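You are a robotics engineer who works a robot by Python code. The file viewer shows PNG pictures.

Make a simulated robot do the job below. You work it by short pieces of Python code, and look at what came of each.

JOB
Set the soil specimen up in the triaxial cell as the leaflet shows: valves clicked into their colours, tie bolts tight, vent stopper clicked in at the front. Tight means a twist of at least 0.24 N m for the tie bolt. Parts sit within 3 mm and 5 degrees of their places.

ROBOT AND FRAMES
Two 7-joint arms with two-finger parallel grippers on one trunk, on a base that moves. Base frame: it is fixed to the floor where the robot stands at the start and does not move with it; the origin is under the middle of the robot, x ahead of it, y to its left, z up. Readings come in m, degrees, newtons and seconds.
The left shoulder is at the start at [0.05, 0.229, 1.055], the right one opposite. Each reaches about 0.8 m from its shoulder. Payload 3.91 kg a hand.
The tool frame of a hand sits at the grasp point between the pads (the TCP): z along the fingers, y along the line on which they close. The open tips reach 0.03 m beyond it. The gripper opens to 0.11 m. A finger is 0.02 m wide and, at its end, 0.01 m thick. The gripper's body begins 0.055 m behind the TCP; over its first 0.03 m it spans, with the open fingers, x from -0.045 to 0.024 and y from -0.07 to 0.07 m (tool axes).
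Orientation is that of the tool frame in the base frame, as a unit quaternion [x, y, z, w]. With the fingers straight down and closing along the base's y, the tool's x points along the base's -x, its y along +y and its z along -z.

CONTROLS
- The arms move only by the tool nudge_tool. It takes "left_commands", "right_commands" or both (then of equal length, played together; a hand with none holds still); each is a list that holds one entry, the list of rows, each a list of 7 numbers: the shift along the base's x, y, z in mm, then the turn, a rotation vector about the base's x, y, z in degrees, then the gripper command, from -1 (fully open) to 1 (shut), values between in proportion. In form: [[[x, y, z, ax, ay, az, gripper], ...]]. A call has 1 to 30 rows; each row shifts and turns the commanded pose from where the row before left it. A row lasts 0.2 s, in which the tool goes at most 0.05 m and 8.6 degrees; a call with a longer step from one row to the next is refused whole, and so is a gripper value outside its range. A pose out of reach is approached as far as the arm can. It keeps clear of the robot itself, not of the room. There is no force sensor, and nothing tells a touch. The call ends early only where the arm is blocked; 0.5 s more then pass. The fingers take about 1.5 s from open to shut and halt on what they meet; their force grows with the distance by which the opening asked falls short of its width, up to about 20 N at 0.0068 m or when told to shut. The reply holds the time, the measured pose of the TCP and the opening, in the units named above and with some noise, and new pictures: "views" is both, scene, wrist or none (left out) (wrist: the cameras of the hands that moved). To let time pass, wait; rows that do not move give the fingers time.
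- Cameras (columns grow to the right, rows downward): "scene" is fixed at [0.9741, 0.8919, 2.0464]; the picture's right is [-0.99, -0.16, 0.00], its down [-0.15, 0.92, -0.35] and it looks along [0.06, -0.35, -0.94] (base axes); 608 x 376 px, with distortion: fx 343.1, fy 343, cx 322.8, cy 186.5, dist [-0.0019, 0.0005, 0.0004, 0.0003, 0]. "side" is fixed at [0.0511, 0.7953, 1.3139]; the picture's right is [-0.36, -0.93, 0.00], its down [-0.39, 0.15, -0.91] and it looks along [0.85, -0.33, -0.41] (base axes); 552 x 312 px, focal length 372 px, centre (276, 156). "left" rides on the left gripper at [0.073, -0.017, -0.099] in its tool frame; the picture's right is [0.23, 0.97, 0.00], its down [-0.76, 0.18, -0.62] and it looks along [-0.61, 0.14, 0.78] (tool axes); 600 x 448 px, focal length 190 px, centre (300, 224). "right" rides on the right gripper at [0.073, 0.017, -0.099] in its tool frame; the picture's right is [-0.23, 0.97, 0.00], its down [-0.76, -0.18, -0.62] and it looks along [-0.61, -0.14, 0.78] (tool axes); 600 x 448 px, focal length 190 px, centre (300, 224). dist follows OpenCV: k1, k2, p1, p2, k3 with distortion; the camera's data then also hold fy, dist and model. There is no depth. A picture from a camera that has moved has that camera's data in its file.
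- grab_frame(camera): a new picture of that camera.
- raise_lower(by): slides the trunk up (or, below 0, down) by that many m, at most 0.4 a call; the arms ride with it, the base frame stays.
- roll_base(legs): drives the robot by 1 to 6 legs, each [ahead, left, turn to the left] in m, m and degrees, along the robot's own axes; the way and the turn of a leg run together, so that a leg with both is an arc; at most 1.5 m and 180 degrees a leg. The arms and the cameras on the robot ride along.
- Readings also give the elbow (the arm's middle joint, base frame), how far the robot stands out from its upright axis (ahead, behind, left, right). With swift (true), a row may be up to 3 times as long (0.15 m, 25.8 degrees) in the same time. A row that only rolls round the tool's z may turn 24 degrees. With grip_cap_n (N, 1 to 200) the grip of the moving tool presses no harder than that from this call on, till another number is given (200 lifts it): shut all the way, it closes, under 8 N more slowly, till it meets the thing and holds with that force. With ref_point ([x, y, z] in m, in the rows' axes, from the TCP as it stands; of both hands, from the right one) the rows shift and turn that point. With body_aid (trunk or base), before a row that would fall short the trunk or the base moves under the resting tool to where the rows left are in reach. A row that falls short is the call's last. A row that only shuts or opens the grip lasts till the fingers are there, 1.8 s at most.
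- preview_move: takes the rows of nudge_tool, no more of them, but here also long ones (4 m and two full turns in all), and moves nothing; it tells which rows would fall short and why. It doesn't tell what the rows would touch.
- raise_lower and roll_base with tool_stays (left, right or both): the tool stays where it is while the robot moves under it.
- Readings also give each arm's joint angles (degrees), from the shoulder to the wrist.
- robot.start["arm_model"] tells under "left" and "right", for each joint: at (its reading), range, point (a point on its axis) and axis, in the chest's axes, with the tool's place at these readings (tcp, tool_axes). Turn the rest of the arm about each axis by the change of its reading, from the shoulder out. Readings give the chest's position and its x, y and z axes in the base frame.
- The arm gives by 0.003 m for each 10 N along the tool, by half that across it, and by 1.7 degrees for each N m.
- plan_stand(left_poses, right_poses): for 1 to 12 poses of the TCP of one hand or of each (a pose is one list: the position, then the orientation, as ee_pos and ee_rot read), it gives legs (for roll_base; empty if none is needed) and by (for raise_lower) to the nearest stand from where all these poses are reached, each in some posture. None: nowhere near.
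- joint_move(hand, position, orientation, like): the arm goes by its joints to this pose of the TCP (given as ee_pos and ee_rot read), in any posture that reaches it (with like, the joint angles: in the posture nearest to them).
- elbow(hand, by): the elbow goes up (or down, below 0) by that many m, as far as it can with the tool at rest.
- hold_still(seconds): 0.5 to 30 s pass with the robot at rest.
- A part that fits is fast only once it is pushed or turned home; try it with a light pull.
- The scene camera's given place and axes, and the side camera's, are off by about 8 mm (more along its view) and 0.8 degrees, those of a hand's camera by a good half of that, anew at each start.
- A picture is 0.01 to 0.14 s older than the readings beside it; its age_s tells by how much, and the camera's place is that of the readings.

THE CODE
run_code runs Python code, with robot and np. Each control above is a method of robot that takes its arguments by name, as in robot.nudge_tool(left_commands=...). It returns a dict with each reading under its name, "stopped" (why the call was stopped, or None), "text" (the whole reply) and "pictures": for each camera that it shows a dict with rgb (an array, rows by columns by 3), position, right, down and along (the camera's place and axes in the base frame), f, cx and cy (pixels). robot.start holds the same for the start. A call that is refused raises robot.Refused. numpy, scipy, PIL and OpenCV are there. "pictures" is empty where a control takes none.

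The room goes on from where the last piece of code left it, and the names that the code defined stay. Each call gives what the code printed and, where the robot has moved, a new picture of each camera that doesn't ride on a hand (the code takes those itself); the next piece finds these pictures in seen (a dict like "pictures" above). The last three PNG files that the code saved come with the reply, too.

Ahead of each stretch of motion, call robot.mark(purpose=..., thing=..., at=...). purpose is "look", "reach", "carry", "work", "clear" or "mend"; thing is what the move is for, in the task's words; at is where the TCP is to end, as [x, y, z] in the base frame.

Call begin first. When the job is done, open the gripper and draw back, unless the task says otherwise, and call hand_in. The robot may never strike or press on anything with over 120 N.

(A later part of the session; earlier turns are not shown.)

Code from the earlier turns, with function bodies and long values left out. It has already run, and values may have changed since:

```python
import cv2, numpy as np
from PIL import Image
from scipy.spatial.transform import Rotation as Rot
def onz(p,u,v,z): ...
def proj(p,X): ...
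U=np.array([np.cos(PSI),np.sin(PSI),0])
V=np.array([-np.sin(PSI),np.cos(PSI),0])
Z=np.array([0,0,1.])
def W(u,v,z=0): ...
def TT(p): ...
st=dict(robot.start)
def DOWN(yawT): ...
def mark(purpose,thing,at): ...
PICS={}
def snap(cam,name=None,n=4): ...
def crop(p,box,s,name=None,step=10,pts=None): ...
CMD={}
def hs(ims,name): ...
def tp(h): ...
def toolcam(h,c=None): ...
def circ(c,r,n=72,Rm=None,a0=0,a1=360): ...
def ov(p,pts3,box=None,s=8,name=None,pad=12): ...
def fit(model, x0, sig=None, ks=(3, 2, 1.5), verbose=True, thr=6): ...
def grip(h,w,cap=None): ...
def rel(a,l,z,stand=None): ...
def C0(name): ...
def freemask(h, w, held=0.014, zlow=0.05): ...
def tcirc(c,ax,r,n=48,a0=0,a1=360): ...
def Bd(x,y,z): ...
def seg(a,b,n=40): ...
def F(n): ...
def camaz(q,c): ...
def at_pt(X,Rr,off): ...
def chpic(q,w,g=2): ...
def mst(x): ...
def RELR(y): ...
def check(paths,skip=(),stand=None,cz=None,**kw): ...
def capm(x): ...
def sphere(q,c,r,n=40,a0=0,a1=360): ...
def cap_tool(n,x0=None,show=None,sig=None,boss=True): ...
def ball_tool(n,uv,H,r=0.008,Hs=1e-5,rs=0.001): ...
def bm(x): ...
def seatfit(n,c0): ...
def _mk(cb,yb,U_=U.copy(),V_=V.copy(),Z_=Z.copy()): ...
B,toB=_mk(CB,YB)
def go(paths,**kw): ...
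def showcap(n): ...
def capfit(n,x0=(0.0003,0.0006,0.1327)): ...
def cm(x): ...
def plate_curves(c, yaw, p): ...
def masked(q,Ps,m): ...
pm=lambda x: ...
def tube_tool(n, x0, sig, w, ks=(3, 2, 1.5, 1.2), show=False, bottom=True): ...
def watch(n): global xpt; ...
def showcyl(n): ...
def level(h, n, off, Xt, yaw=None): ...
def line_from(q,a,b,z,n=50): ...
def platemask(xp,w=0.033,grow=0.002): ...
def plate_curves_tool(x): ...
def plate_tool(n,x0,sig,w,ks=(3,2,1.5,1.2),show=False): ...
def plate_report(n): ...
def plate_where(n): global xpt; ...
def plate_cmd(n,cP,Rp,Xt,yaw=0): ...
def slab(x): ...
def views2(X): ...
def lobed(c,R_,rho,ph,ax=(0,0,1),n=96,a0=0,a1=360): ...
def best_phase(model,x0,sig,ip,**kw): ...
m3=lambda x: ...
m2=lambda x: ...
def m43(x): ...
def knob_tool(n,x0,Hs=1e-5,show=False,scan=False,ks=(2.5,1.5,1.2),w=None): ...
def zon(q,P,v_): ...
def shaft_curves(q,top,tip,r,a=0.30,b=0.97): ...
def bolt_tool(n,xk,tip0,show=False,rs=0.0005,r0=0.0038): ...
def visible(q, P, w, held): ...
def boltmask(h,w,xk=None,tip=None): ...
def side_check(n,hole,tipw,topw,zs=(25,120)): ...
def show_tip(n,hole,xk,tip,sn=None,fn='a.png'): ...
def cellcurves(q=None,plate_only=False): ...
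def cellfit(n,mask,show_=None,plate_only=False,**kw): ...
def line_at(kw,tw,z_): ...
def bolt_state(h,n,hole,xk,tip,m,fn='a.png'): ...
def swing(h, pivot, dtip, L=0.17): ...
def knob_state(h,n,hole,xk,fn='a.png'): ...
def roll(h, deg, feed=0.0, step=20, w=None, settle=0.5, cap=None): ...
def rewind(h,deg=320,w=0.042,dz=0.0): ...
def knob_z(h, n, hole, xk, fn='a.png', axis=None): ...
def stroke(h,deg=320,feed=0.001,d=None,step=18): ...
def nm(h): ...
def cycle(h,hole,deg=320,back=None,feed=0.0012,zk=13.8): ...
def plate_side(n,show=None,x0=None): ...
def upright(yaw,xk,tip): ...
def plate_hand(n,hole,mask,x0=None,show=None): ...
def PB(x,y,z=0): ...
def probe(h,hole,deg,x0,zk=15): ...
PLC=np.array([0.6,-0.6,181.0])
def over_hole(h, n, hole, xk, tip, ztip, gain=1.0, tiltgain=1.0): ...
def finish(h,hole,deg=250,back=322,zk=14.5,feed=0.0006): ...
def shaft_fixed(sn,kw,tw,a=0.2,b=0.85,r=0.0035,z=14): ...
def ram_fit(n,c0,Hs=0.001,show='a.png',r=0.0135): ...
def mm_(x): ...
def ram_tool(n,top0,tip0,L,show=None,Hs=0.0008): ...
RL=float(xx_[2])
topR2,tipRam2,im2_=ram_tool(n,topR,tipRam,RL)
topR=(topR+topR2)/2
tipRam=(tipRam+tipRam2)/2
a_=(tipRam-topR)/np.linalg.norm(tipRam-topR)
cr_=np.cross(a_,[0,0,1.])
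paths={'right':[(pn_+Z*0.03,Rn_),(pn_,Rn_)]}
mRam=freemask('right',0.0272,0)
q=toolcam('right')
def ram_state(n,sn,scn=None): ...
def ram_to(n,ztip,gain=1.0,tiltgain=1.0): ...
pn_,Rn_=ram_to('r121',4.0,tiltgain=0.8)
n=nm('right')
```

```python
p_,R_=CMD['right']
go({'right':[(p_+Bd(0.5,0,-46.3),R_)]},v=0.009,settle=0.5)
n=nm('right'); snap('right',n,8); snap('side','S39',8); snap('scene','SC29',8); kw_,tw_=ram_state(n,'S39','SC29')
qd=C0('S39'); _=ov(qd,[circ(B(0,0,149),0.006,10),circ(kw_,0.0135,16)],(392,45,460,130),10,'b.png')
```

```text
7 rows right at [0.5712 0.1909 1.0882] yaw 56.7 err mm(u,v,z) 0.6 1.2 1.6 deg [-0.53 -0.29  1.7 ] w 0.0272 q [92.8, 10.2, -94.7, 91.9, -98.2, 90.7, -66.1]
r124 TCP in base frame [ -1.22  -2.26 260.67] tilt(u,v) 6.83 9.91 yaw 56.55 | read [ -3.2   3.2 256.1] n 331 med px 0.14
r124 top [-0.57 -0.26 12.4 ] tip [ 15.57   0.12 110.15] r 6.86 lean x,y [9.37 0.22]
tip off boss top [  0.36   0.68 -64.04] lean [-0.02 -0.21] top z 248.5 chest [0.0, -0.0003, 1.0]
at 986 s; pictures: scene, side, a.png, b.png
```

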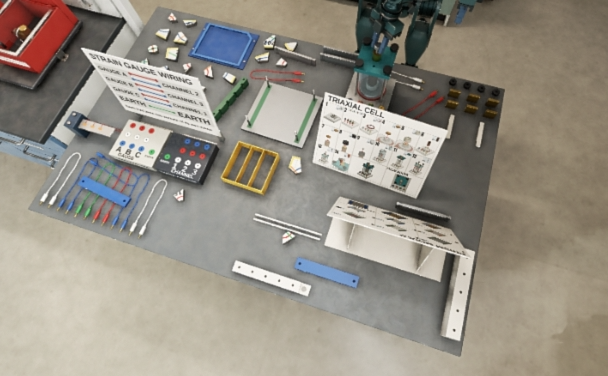

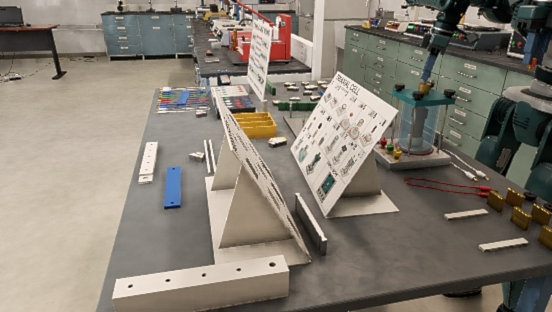

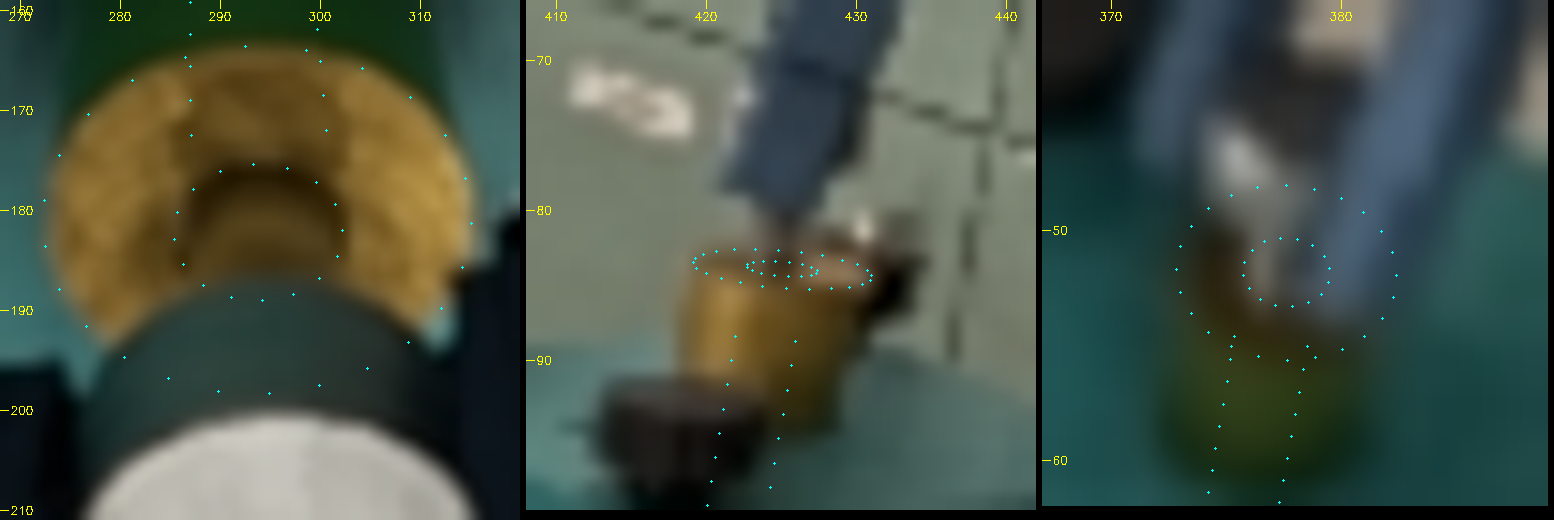

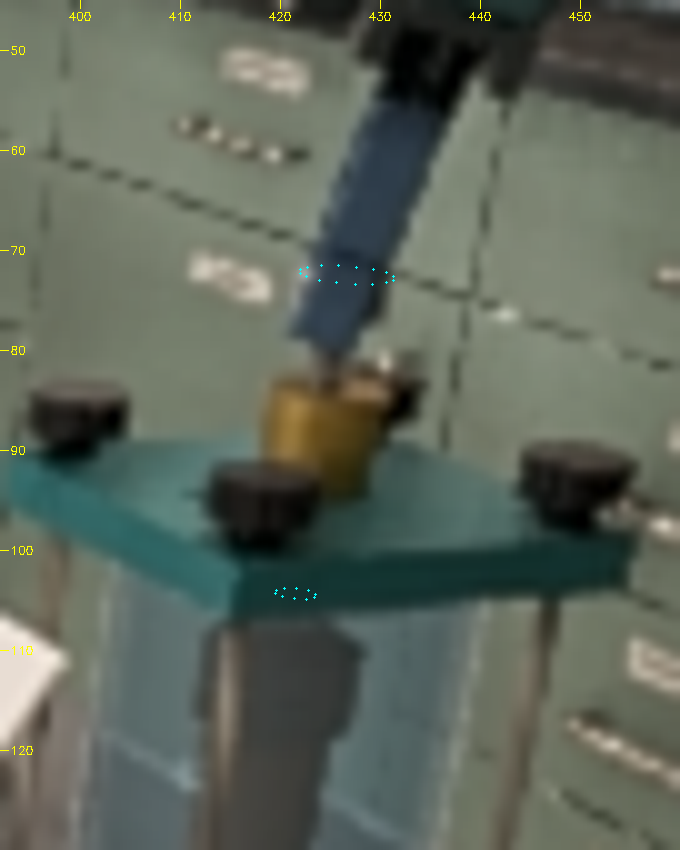

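```python
pr_=rel(0.33,-0.24,1.17)
mark('clear','ram',pr_)
grip('right',0.046)
n=nm('right'); snap('right',n,8); pf,Rf=cellfit(n,mRam&freemask('right',0.046,0))
def ram_world(q,c0,show=None,Hs=0.003):
    def mm(x):
        c=c0+U*x[0]+V*x[1]+Z*x[2]; az=camaz(q,c)
        return [(q,circ(c,0.013,60,a0=az+95,a1=az+265)),(q,circ(c-Z*0.014,0.0136,36,a0=az-70,a1=az+70)),(q,circ(c,0.0132,30,a0=az-60,a1=az+60))]
    x=fit(mm,[0,0,0],[.0005,.0005,Hs],ks=(4,2.5,1.5,1.2),thr=3,verbose=False); c=c0+U*x[0]+V*x[1]+Z*x[2]; print('ram top',toB(c).round(2))
    return ov(q,[P for _,P in mm(x)],None,9,show,pad=28)
im_=ram_world(F(n),PB(0,0,67.5)); im0_=ram_world(F('r124'),PB(0,0,67.5)); hs([im0_,im_],'a.png')
ax_=np.array([0,0,1.]); XS=np.array([-0.0014,0.0003,0.0197,0.00876,0.0176,0]); pegS=np.array([-0.0014,0.0003,0.0473])
Rs_=DOWN(270); ps_=at_pt(PB(0,38.1,13),Rs_,pegS)
paths={'right':[(CMD['right'][0]+Z*0.065,CMD['right'][1]),(pr_,RELR(-90))],'left':[(W(0.47,0.19,1.175),DOWN(235)),(W(*TT(ps_)[:2],1.15),Rs_),(ps_,Rs_)]}
check(paths,skip=('knob1','knob2','knob3','knob4','ram'),rad=0.025)
check({'left':paths['left']+[(ps_-Z*0.03,Rs_)]},skip=('knob1','knob2','knob3','knob4','ram'),rad=0.025)
```

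```text
grip right at [0.5709 0.1937 1.0871] yaw 56.7 err mm(u,v,z) 0.3 4.0 0.6 deg [-0.56 -0.16  1.65] w 0.046 q [92.8, 10.1, -94.7, 91.7, -98.1, 90.7, -66.2]
r125 TCP in base frame [ -1.41   2.4  260.91] tilt(u,v) 6.80 9.24 yaw 56.36 | read [ -3.5   6.  255.1] n 276 med px 0.19
ram top [ -1.18   1.85 250.26]
ram top [  0.07  -0.39 249.95]
right ik err 0 end q [ 99.  66. -83. 131. -77.  99. -24.] elbow [ 1.077 -0.083  1.306] []
left ik err 0 end q [  96.   11. -103.   79.  -81.   79.   67.] elbow [0.308 0.096 1.31 ] []
left ik err 0 end q [  93.   11. -104.   78.  -84.   77.   67.] elbow [0.31  0.097 1.293] []
at 986 s; pictures: scene, side, a.png
```

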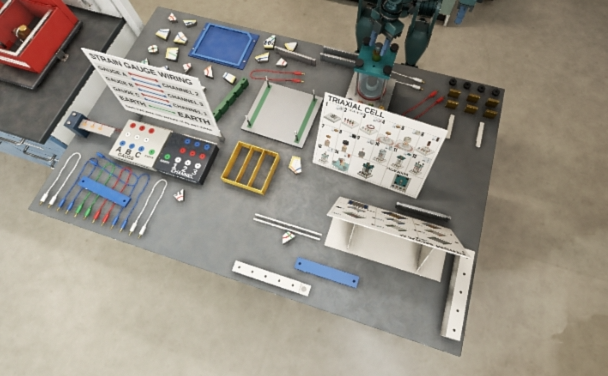

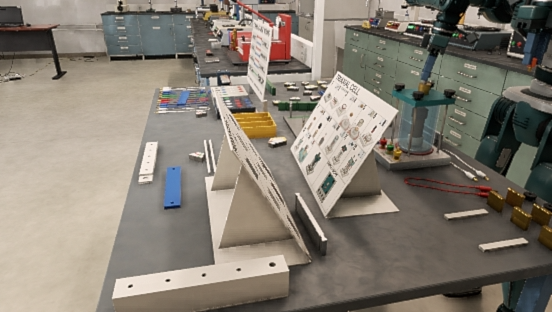

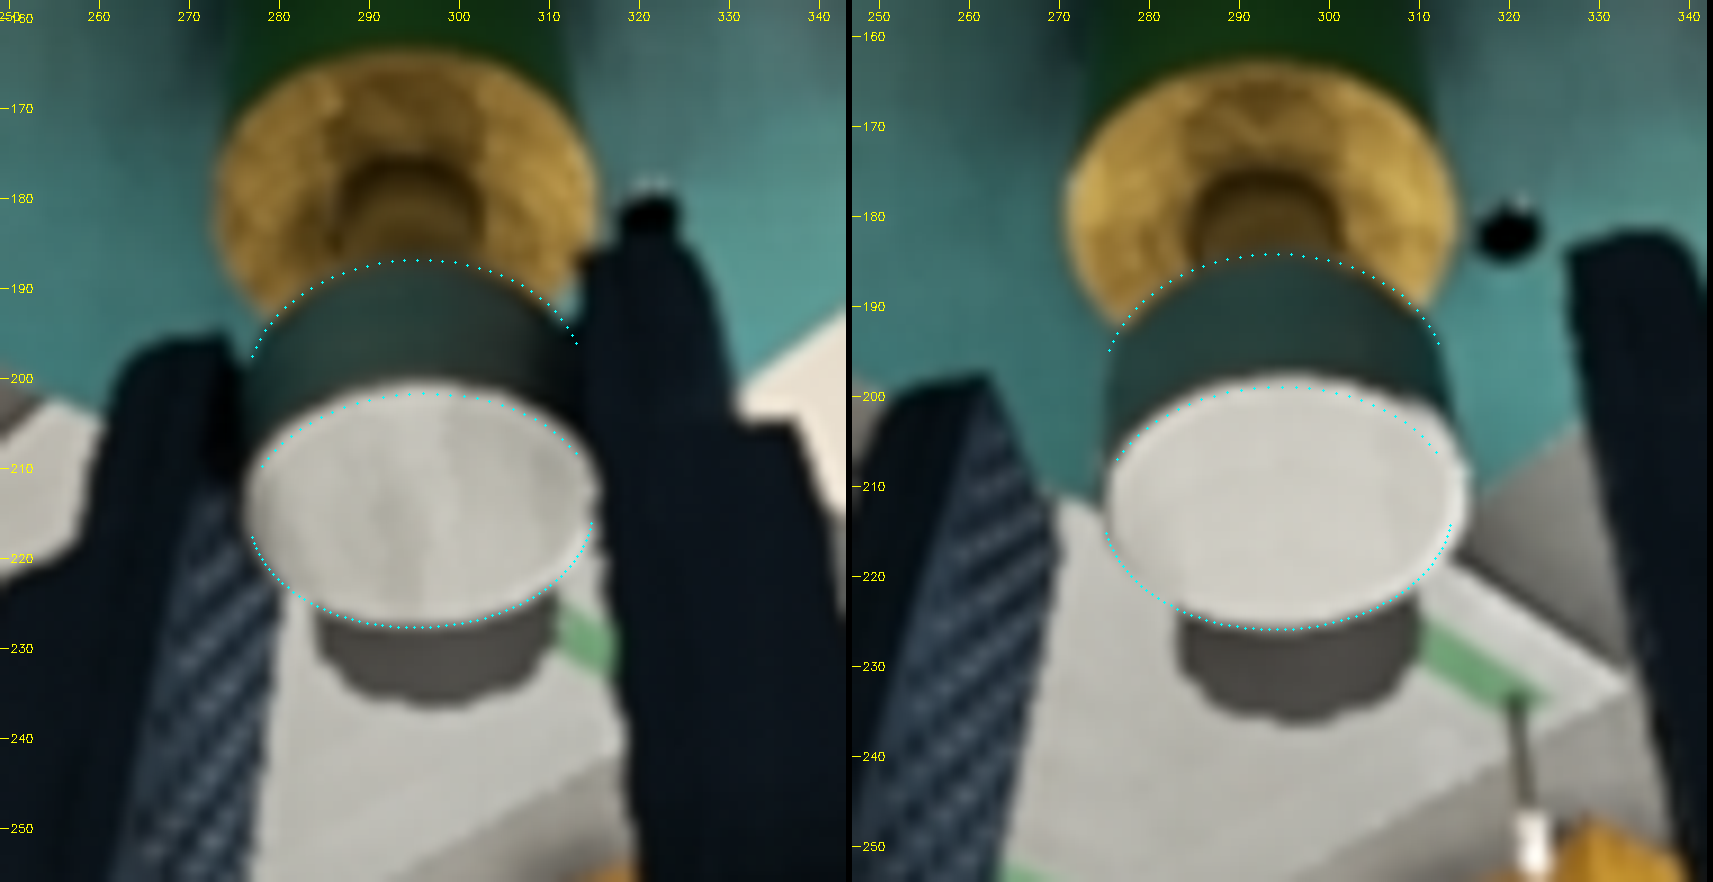

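```python
mark('carry','vent stopper',at_pt(PB(0,38.1,-10),Rs_,pegS))
go(paths,delay={'left':5},rad=0.025,settle=0.5,wv=8.3)
mS=freemask('left',0.0166,0); q=toolcam('left')
cv2.fillConvexPoly(mS,cv2.convexHull(proj(q,np.vstack([tcirc(XS[:3]+[0,0,z_],[0,0,1],0.0105,20) for z_ in(0,0.019)])).round().astype(np.int32)),0)
def stop_mask(n):
    m=mS.copy(); q=C0(n)
    for c,r,h_ in [(PB(0,0,68),0.017,0.035)]+[(PB(i*52,j*52,22.5),0.0185,0.022) for i in(-1,1) for j in(-1,1)]:
        cv2.fillConvexPoly(m,cv2.convexHull(proj(q,np.vstack([circ(c,r,16),circ(c-Z*0.015,r,16),circ(c-Z*h_,r*0.6,16)])).round().astype(np.int32)),0)
    return m
def stop_state(n,sn=None,scn=None,big=None):
    pf,Rf=cellfit(n,stop_mask(n),show_=big); tw=pf+Rf.apply(pegS); kw=pf+Rf.apply(XS[:3]); a=Rf.apply([0,0,1.])
    print('peg tip off vent',(toB(tw)-toB(PB(0,38.1))).round(2),'lean',np.degrees([a@U,a@V]).round(2),'chest',st['chest axes'][2])
    ims=[]
    for q,r_,z_ in [(F(n),28,10)]+([(C0(sn),16,17)] if sn else [])+([(C0(scn),11,25)] if scn else []):
        uv=proj(q,PB(0,38.1,8)).round().astype(int)
        ims.append(ov(q,[circ(PB(0,38.1),0.00438,14),circ(kw,0.0088,16),circ(kw+a*0.0176,0.0088,16),circ(tw,0.003,6)],(uv[0]-r_,uv[1]-r_,uv[0]+r_,uv[1]+r_),z_))
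    hs(ims,'a.png'); return kw,tw
n=nm('left'); snap('left',n,8); snap('side','S40',8); snap('scene','SC30',8); kw_,tw_=stop_state(n,'S40','SC30','b.png')
```

```text
20 rows right at [0.8194 0.0598 1.1703] yaw 0.6 err mm(u,v,z) 2.8 1.6 0.3 deg [ 0.13 -0.04  1.78] w 0.046 q [99.9, 66.1, -82.8, 130.8, -76.2, 99.6, -25.7]
20 rows left at [0.5724 0.2299 1.0669] yaw -90.9 err mm(u,v,z) 0.2 1.3 -1.0 deg [-0.18 -0.08 -0.92] w 0.0166 q [96.8, 10.9, -103.9, 78.5, -80.5, 79.1, 66.1]
l134 TCP in base frame [  1.15  37.92 238.97] tilt(u,v) 0.10 -0.29 yaw -91.08 | read [ -1.2  41.1 243.5] n 180 med px 0.13
peg tip off vent [ 0.93 -1.22 10.68] lean [ 0.1  -0.29] chest [0.0, 0.0, 1.0]
at 991 s; pictures: scene, side, b.png, a.png
```

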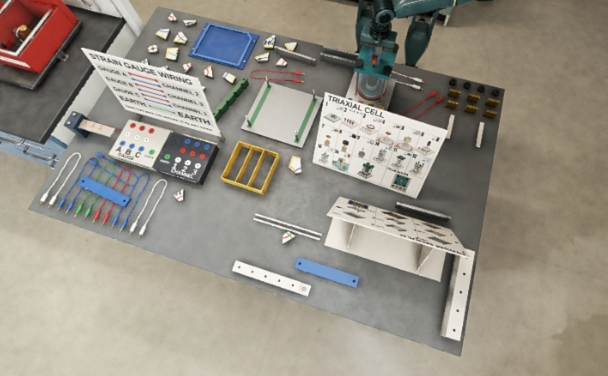

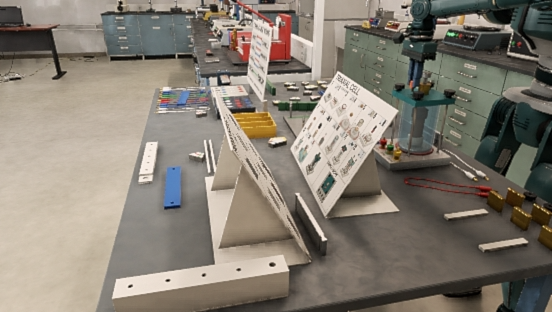

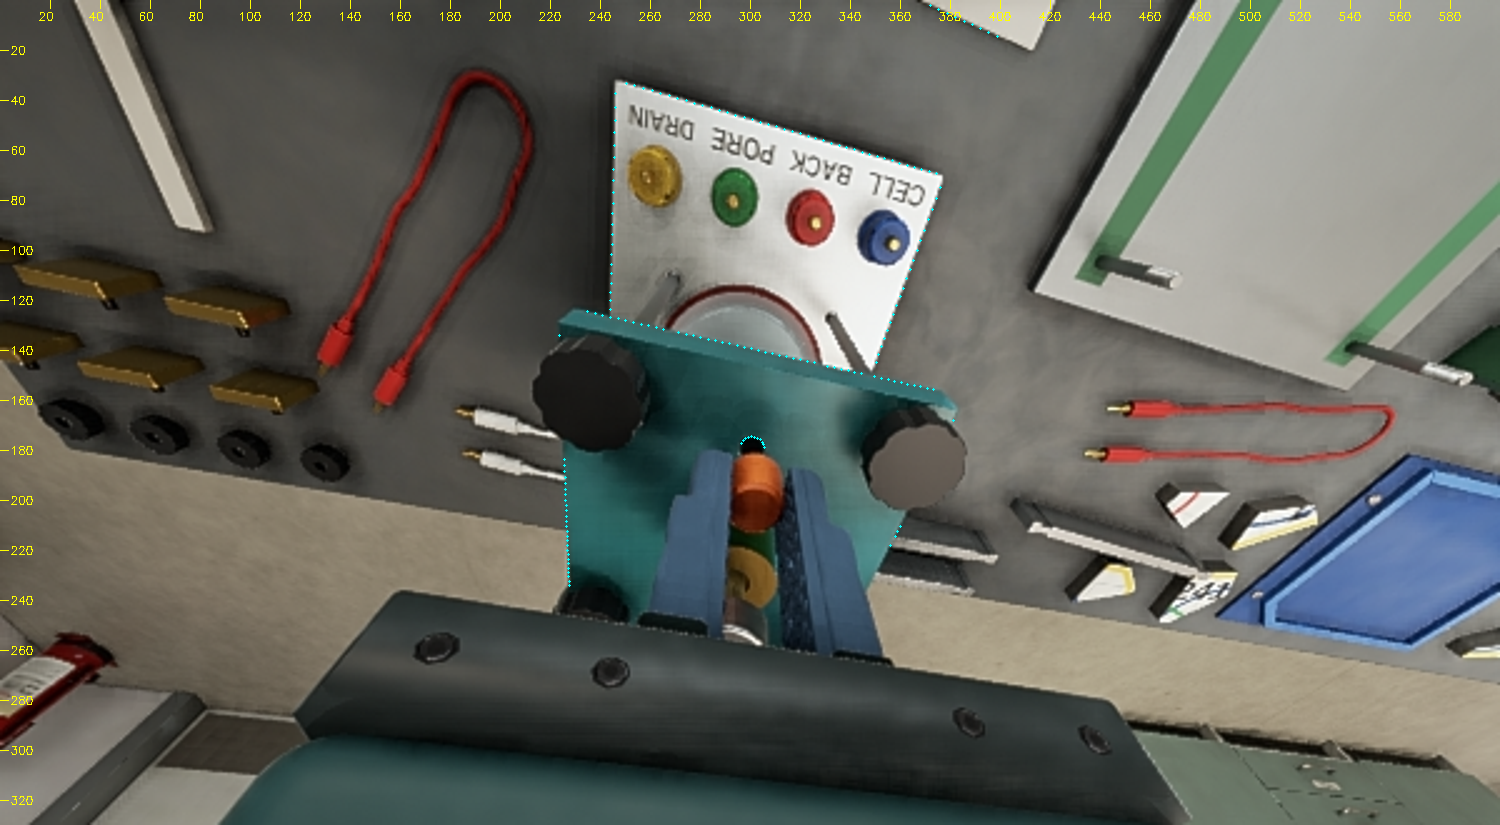

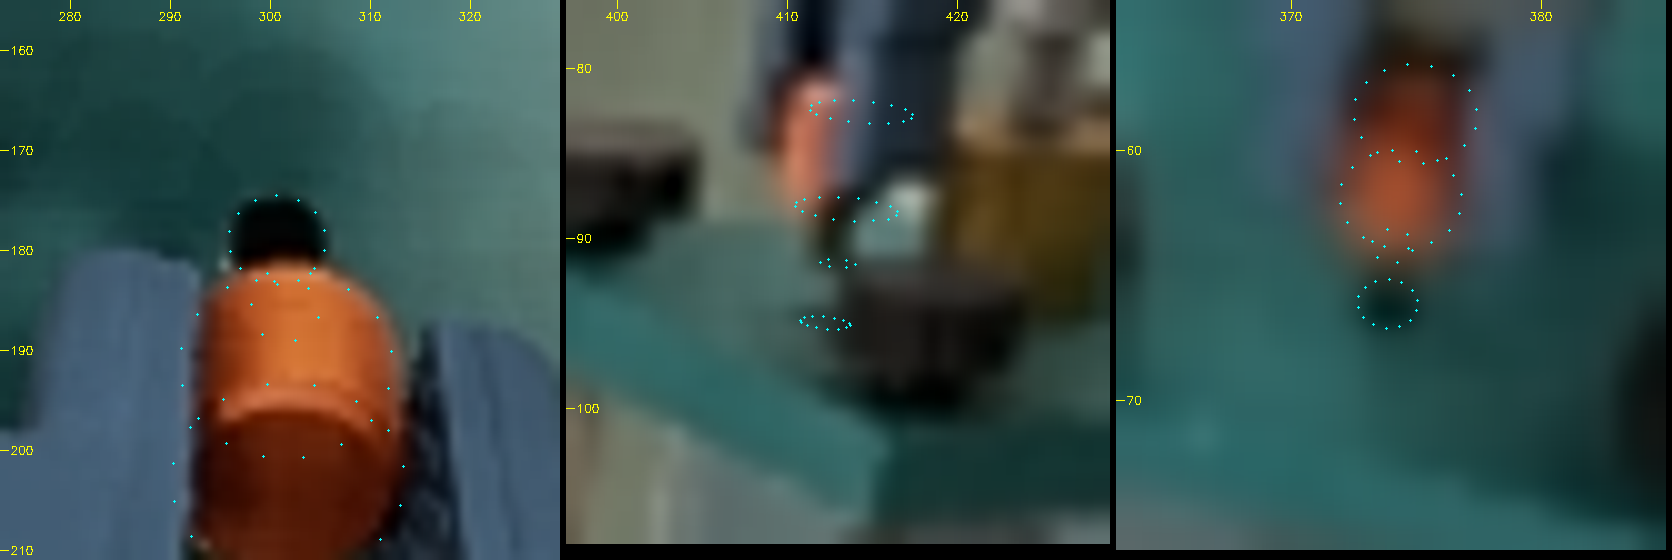

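```python
qt=toolcam('left')
def tq(n,w=None):
    q=toolcam('left'); q['rgb']=PICS[n]['rgb']; return q if w is None else chpic(q,w)
for n_ in ['l130','l132','l133','l134']:
    q=tq(n_,(1,-0.3,-0.7)); out=[]
    for zt in(0.016,0.018,0.020):
        mm=lambda x:[(q,tcirc([x[0],x[1],zt],[0,0,1],x[2],40,-13+125,-13+235)),(q,tcirc([x[0],x[1],zt+x[3]],[0,0,1],x[2],36,-13-50,-13+55)),(q,seg(np.array([x[0],x[1],zt+0.003])+x[2]*np.array([np.cos(1.25),np.sin(1.25),0]),np.array([x[0],x[1],zt+0.014])+x[2]*np.array([np.cos(1.25),np.sin(1.25),0]),10))]
        x=fit(mm,[-0.0014+(0.02-zt)*0.62,0.0003,0.0087,0.018],[.003,.003,.00015,.003],ks=(2.5,1.5,1.2),thr=3,verbose=False); out.append((x*1e3).round(2))
    print(n_,out)
q=tq('l132')
for zh in(0.068,0.070,0.072,0.074):
    c=onz(q,301.8,172.3,zh); x=fit(lambda x:[(q,tcirc([x[0],x[1],zh],[0,0,1],x[2],40))],[c[0],c[1],0.0044],[.003,.003,.002],ks=(2,1.5,1.2),verbose=False); print('strip hole at tool z',zh,(x*1e3).round(2))
print([ (k,toB(PICS[k]['tcp']).round(1)) for k in ('l130','l131','l132')])
hs([crop(C0('S40'),(400,72,425,100),22),crop(C0('SC30'),(364,50,385,72),26)],'a.png')
```

```text
l130 [array([ 1.03, -0.43,  8.51, 16.4 ]), array([-0.28, -0.08,  8.6 , 16.93]), array([-1.58,  0.27,  8.69, 17.42])]
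l132 [array([ 0.99, -0.53,  8.51, 16.54]), array([-0.33, -0.15,  8.57, 17.11]), array([-1.67,  0.26,  8.63, 17.78])]
l133 [array([ 1.39, -0.45,  8.7 , 16.51]), array([ 0.14, -0.1 ,  8.81, 16.94]), array([-1.19,  0.24,  8.88, 17.61])]
l134 [array([ 0.73, -0.08,  8.69, 18.11]), array([-0.56,  0.28,  8.8 , 18.59]), array([-1.89,  0.68,  8.87, 19.25])]
strip hole at tool z 0.068 [1.92 0.02 4.22]
strip hole at tool z 0.07 [1.06 0.25 4.27]
strip hole at tool z 0.072 [0.21 0.47 4.32]
strip hole at tool z 0.074 [-0.65  0.71  4.37]
[('l130', array([ 50.1, 850.5,  25.7])), ('l131', array([ 50.1, 850.5,  25.7])), ('l132', array([ 50.3, 850.3,  60.8]))]
at 991 s; pictures: a.png
```

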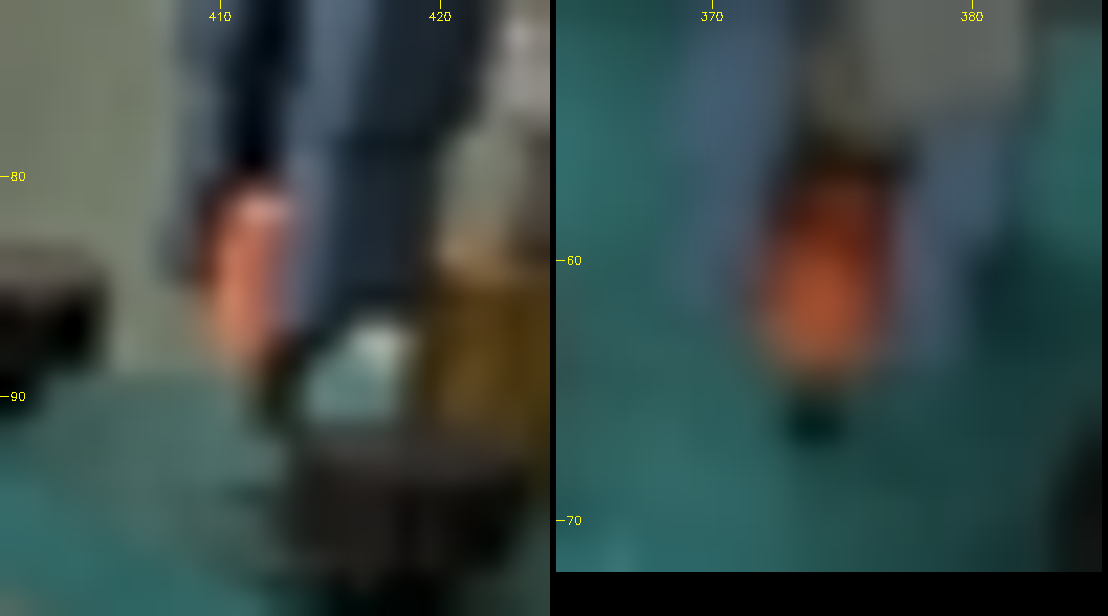

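```python
XS=np.array([-0.0004,0.0001,0.018,0.0087,0.0177,0]); pegS=np.array([-0.0004,0.0001,0.0457])
p_,R_=CMD['left']
go({'left':[(p_+Bd(-0.7,0.3,-9.3),R_)]},v=0.008,settle=0.5)
n=nm('left'); snap('left',n,8); snap('side','S41',8); snap('scene','SC31',8); kw_,tw_=stop_state(n,'S41','SC31')
```

```text
3 rows left at [0.572  0.2303 1.0575] yaw -91.0 err mm(u,v,z) 0.5 1.4 -1.1 deg [-0.22 -0.04 -0.95] w 0.0166 q [95.9, 10.9, -104.4, 78.3, -81.2, 78.3, 66.0]
l135 TCP in base frame [  0.04  38.63 229.69] tilt(u,v) 0.07 -0.28 yaw -91.11 | read [ -1.5  41.5 234.1] n 172 med px 0.14
peg tip off vent [-0.38  0.5   3.  ] lean [ 0.07 -0.28] chest [0.0, 0.0, 1.0]
at 993 s; pictures: scene, side, a.png
```

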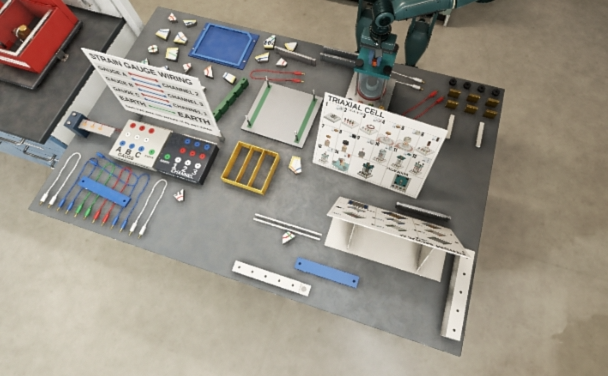

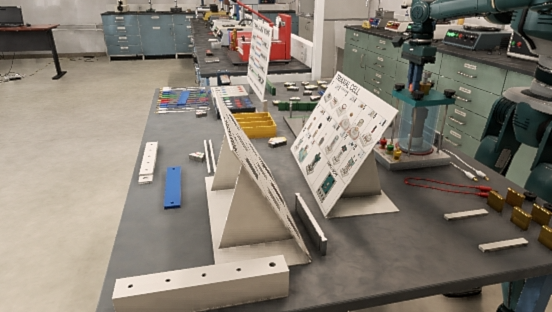

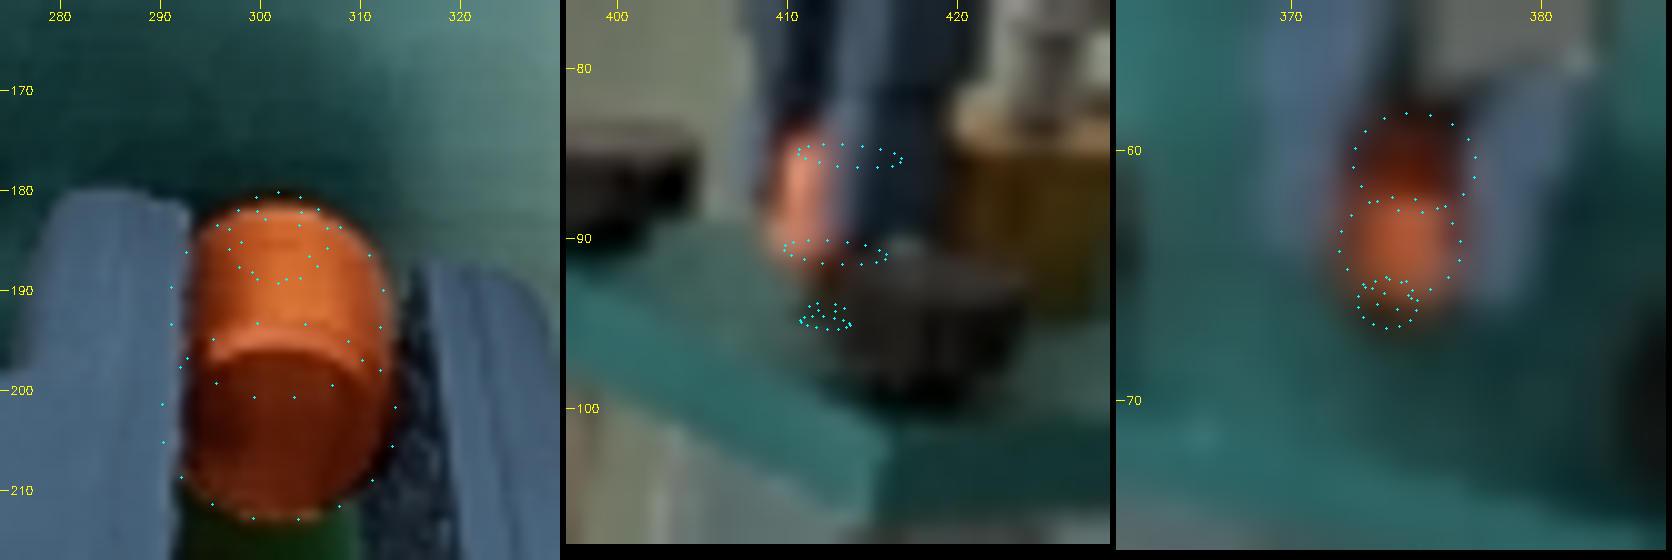

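```python
p_,R_=CMD['left']
go({'left':[(p_+Bd(0.3,-0.8,-1.2),R_),(p_+Bd(0.3,-0.8,-9.0),R_)]},v=0.004,settle=0.5,rad=0.0005)
def stop_tool(n):
    q=tq(n,(1,-0.3,-0.7)); mm=lambda x:[(q,tcirc([x[0],x[1],x[2]],[0,0,1],0.0088,40,-13+125,-13+235)),(q,tcirc([x[0]+x[3],x[1],x[2]+0.0185],[0,0,1],0.0088,36,-13-50,-13+55))]
    x=fit(mm,[-0.0005,0.0003,0.018,0],[.0003,.002,.004,.001],ks=(4,2.5,1.5,1.2),thr=3,verbose=False); print(n,'stopper in hand (x,y,top z,foot dx)',(x*1e3).round(2)); return x
n=nm('left'); snap('left',n,8); snap('side','S42',8); snap('scene','SC32',8); kw_,tw_=stop_state(n,'S42','SC32'); stop_tool('l135'); stop_tool(n)
```

```text
4 rows left at [0.5717 0.2287 1.0495] yaw -91.0 err mm(u,v,z) -0.2 0.6 -0.1 deg [-0.31 -0.1  -1.01] w 0.0166 q [95.2, 10.8, -104.8, 78.3, -81.8, 77.6, 66.2]
l136 TCP in base frame [  0.31  37.87 221.87] tilt(u,v) 0.09 -0.27 yaw -91.10 | read [ -1.9  39.9 226.1] n 166 med px 0.11
peg tip off vent [-0.09 -0.24 -4.83] lean [ 0.09 -0.27] chest [0.0, 0.0, 1.0]
l135 stopper in hand (x,y,top z,foot dx) [-0.58  0.13 18.15  0.11]
l136 stopper in hand (x,y,top z,foot dx) [-0.57  0.23 17.92  0.16]
at 994 s; pictures: scene, side, a.png
```

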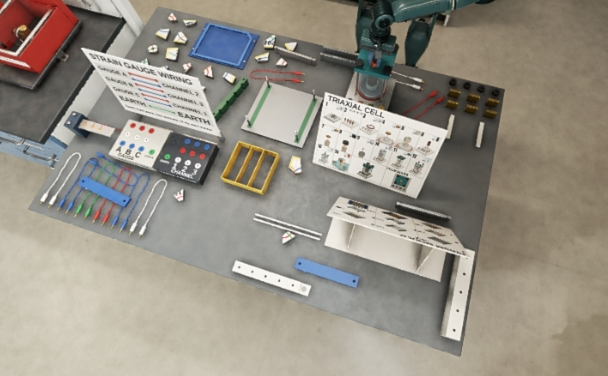

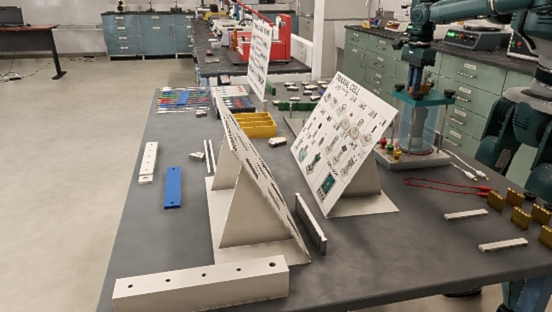

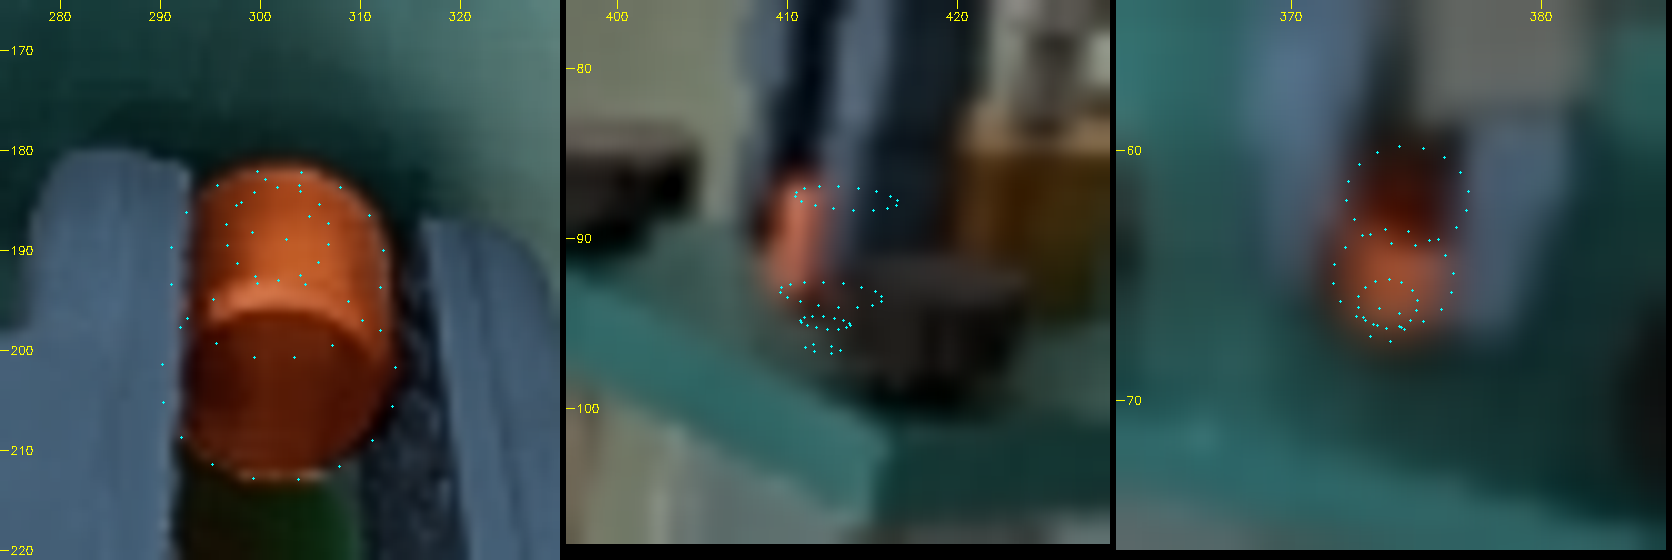

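```python
p_,R_=CMD['left']; P_ENTER=p_.copy()
mark('work','vent stopper',p_-Z*0.005)
go({'left':[(p_-Z*0.014,R_)]},v=0.004,settle=0.5)
n=nm('left'); snap('left',n,8); snap('side','S43',8); snap('scene','SC33',8); kw_,tw_=stop_state(n,'S43','SC33'); x_=stop_tool(n)
pf,Rf=PICS[n]['ftcp']; print('stopper top over plate %.2f'%(toB(pf+Rf.apply(x_[:3]))[2]-PLC[2]))
```

```text
6 rows left at [0.572  0.2287 1.0453] yaw -91.0 err mm(u,v,z) 0.1 0.6 9.7 deg [ 0.17 -0.37 -1.01] w 0.0166 q [94.7, 10.8, -105.0, 78.2, -82.4, 77.0, 66.3]
l137 TCP in base frame [  0.33  37.5  217.92] tilt(u,v) 0.25 0.18 yaw -91.07 | read [ -1.6  39.9 221.9] n 163 med px 0.12
peg tip off vent [ 0.06 -0.26 -8.78] lean [0.25 0.18] chest [-0.0004, -0.0018, 1.0]
l137 stopper in hand (x,y,top z,foot dx) [-0.67  0.04 18.29 -0.2 ]
stopper top over plate 18.63
at 996 s; pictures: scene, side, a.png
```

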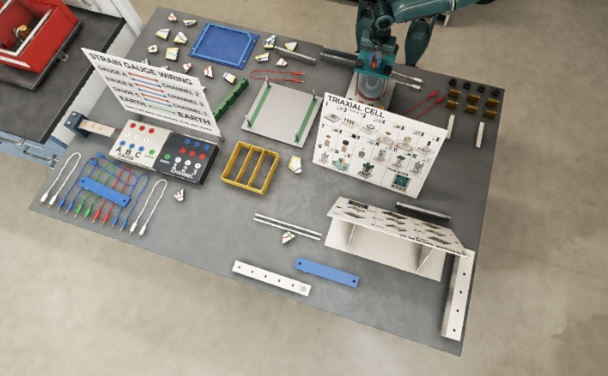

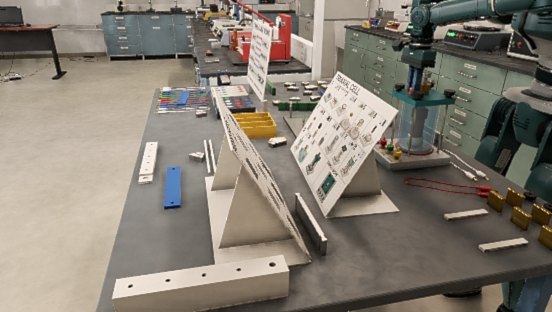

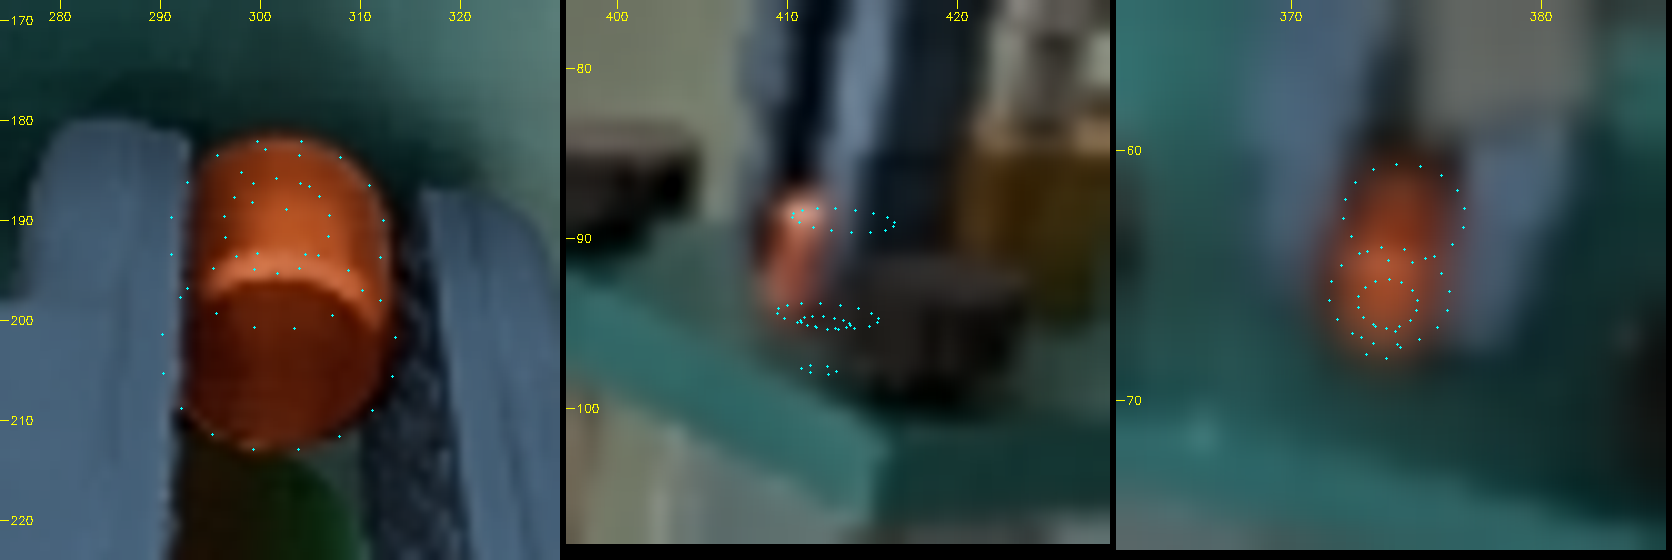

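```python
p_,R_=CMD['left']; z_seat=tp('left')[0][2]; pp_=p_.copy(); pp_[2]=z_seat+0.0038
go({'left':[(pp_,R_)]},v=0.005,settle=0.5)
n=nm('left'); snap('left',n,8); snap('side','S44',8); snap('scene','SC34',8); kw_,tw_=stop_state(n,'S44','SC34'); x_=stop_tool(n)
pf,Rf=PICS[n]['ftcp']; print('stopper top over plate %.2f'%(toB(pf+Rf.apply(x_[:3]))[2]-PLC[2]),'hand rose %.2f'%((tp('left')[0][2]-z_seat)*1e3))
```

```text
5 rows left at [0.5726 0.2283 1.0453] yaw -91.0 err mm(u,v,z) 0.8 0.2 -3.8 deg [-0.1  -0.25 -1.02] w 0.0166 q [94.9, 11.0, -104.9, 78.7, -82.3, 77.1, 66.4]
l138 TCP in base frame [  0.33  37.64 218.01] tilt(u,v) 0.22 -0.09 yaw -91.10 | read [ -0.9  39.5 221.9] n 163 med px 0.12
peg tip off vent [ 0.03 -0.33 -8.69] lean [ 0.22 -0.09] chest [0.0004, 0.0004, 1.0]
l138 stopper in hand (x,y,top z,foot dx) [-0.68  0.06 18.32 -0.18]
stopper top over plate 18.69 hand rose 0.01
at 998 s; pictures: scene, side, a.png
```

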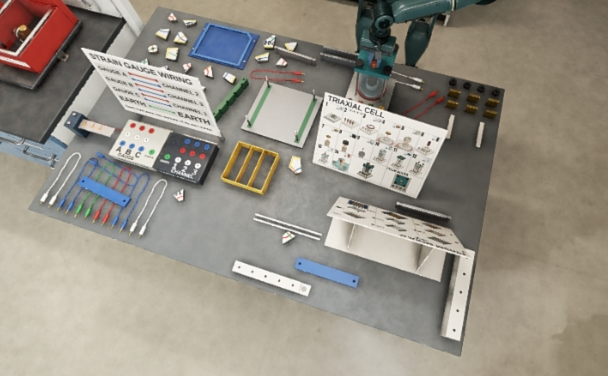

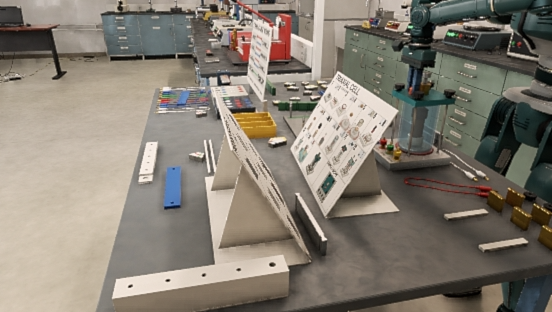

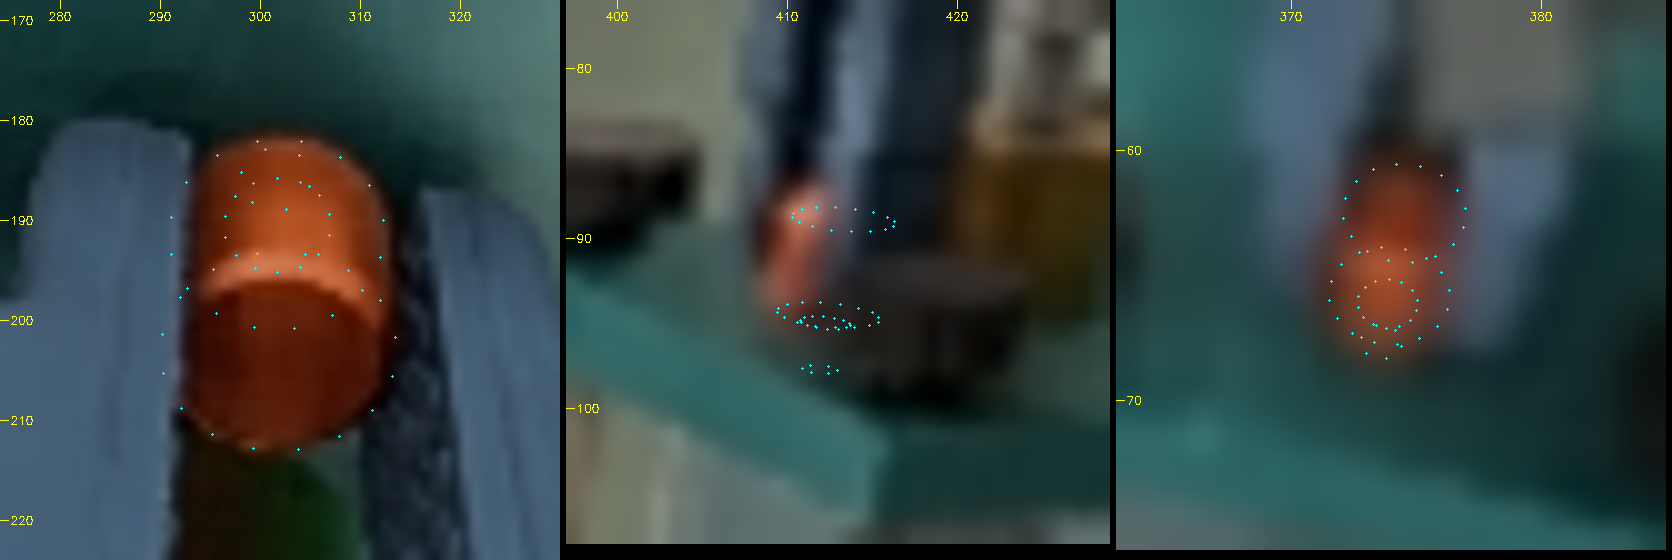

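```python
pl_=rel(0.33,0.24,1.17)
mark('clear','vent stopper',pl_)
grip('left',0.032)
go({'left':[(CMD['left'][0]+Z*0.10,CMD['left'][1],0.036)]},v=0.03,settle=0.5)
n=nm('left'); snap('left',n,8); snap('side','S45',8); snap('scene','SC35',8); nr=nm('right'); snap('right',nr,8)
crop(C0(n),(190,10,410,230),5,'a.png',20)
hs([crop(C0('S45'),(365,55,465,180),8),crop(C0('SC35'),(340,25,410,115),11)],'b.png')
Image.fromarray(PICS[nr]['rgb'].astype(np.uint8)).resize((1200,896),Image.BICUBIC).save('c.png')
```

```text
grip left at [0.5712 0.2292 1.0485] yaw -91.0 err mm(u,v,z) -0.6 1.1 -0.6 deg [-0.05 -0.27 -1.02] w 0.0317 q [95.2, 11.1, -104.7, 78.8, -82.1, 77.4, 66.4]
5 rows left at [0.5714 0.2282 1.1475] yaw -91.0 err mm(u,v,z) -0.4 0.1 -1.6 deg [-0.08  0.01 -1.03] w 0.0357 q [103.8, 11.7, -98.8, 78.3, -75.5, 87.1, 65.4]
at 1000 s; pictures: scene, side, a.png, b.png, c.png
```

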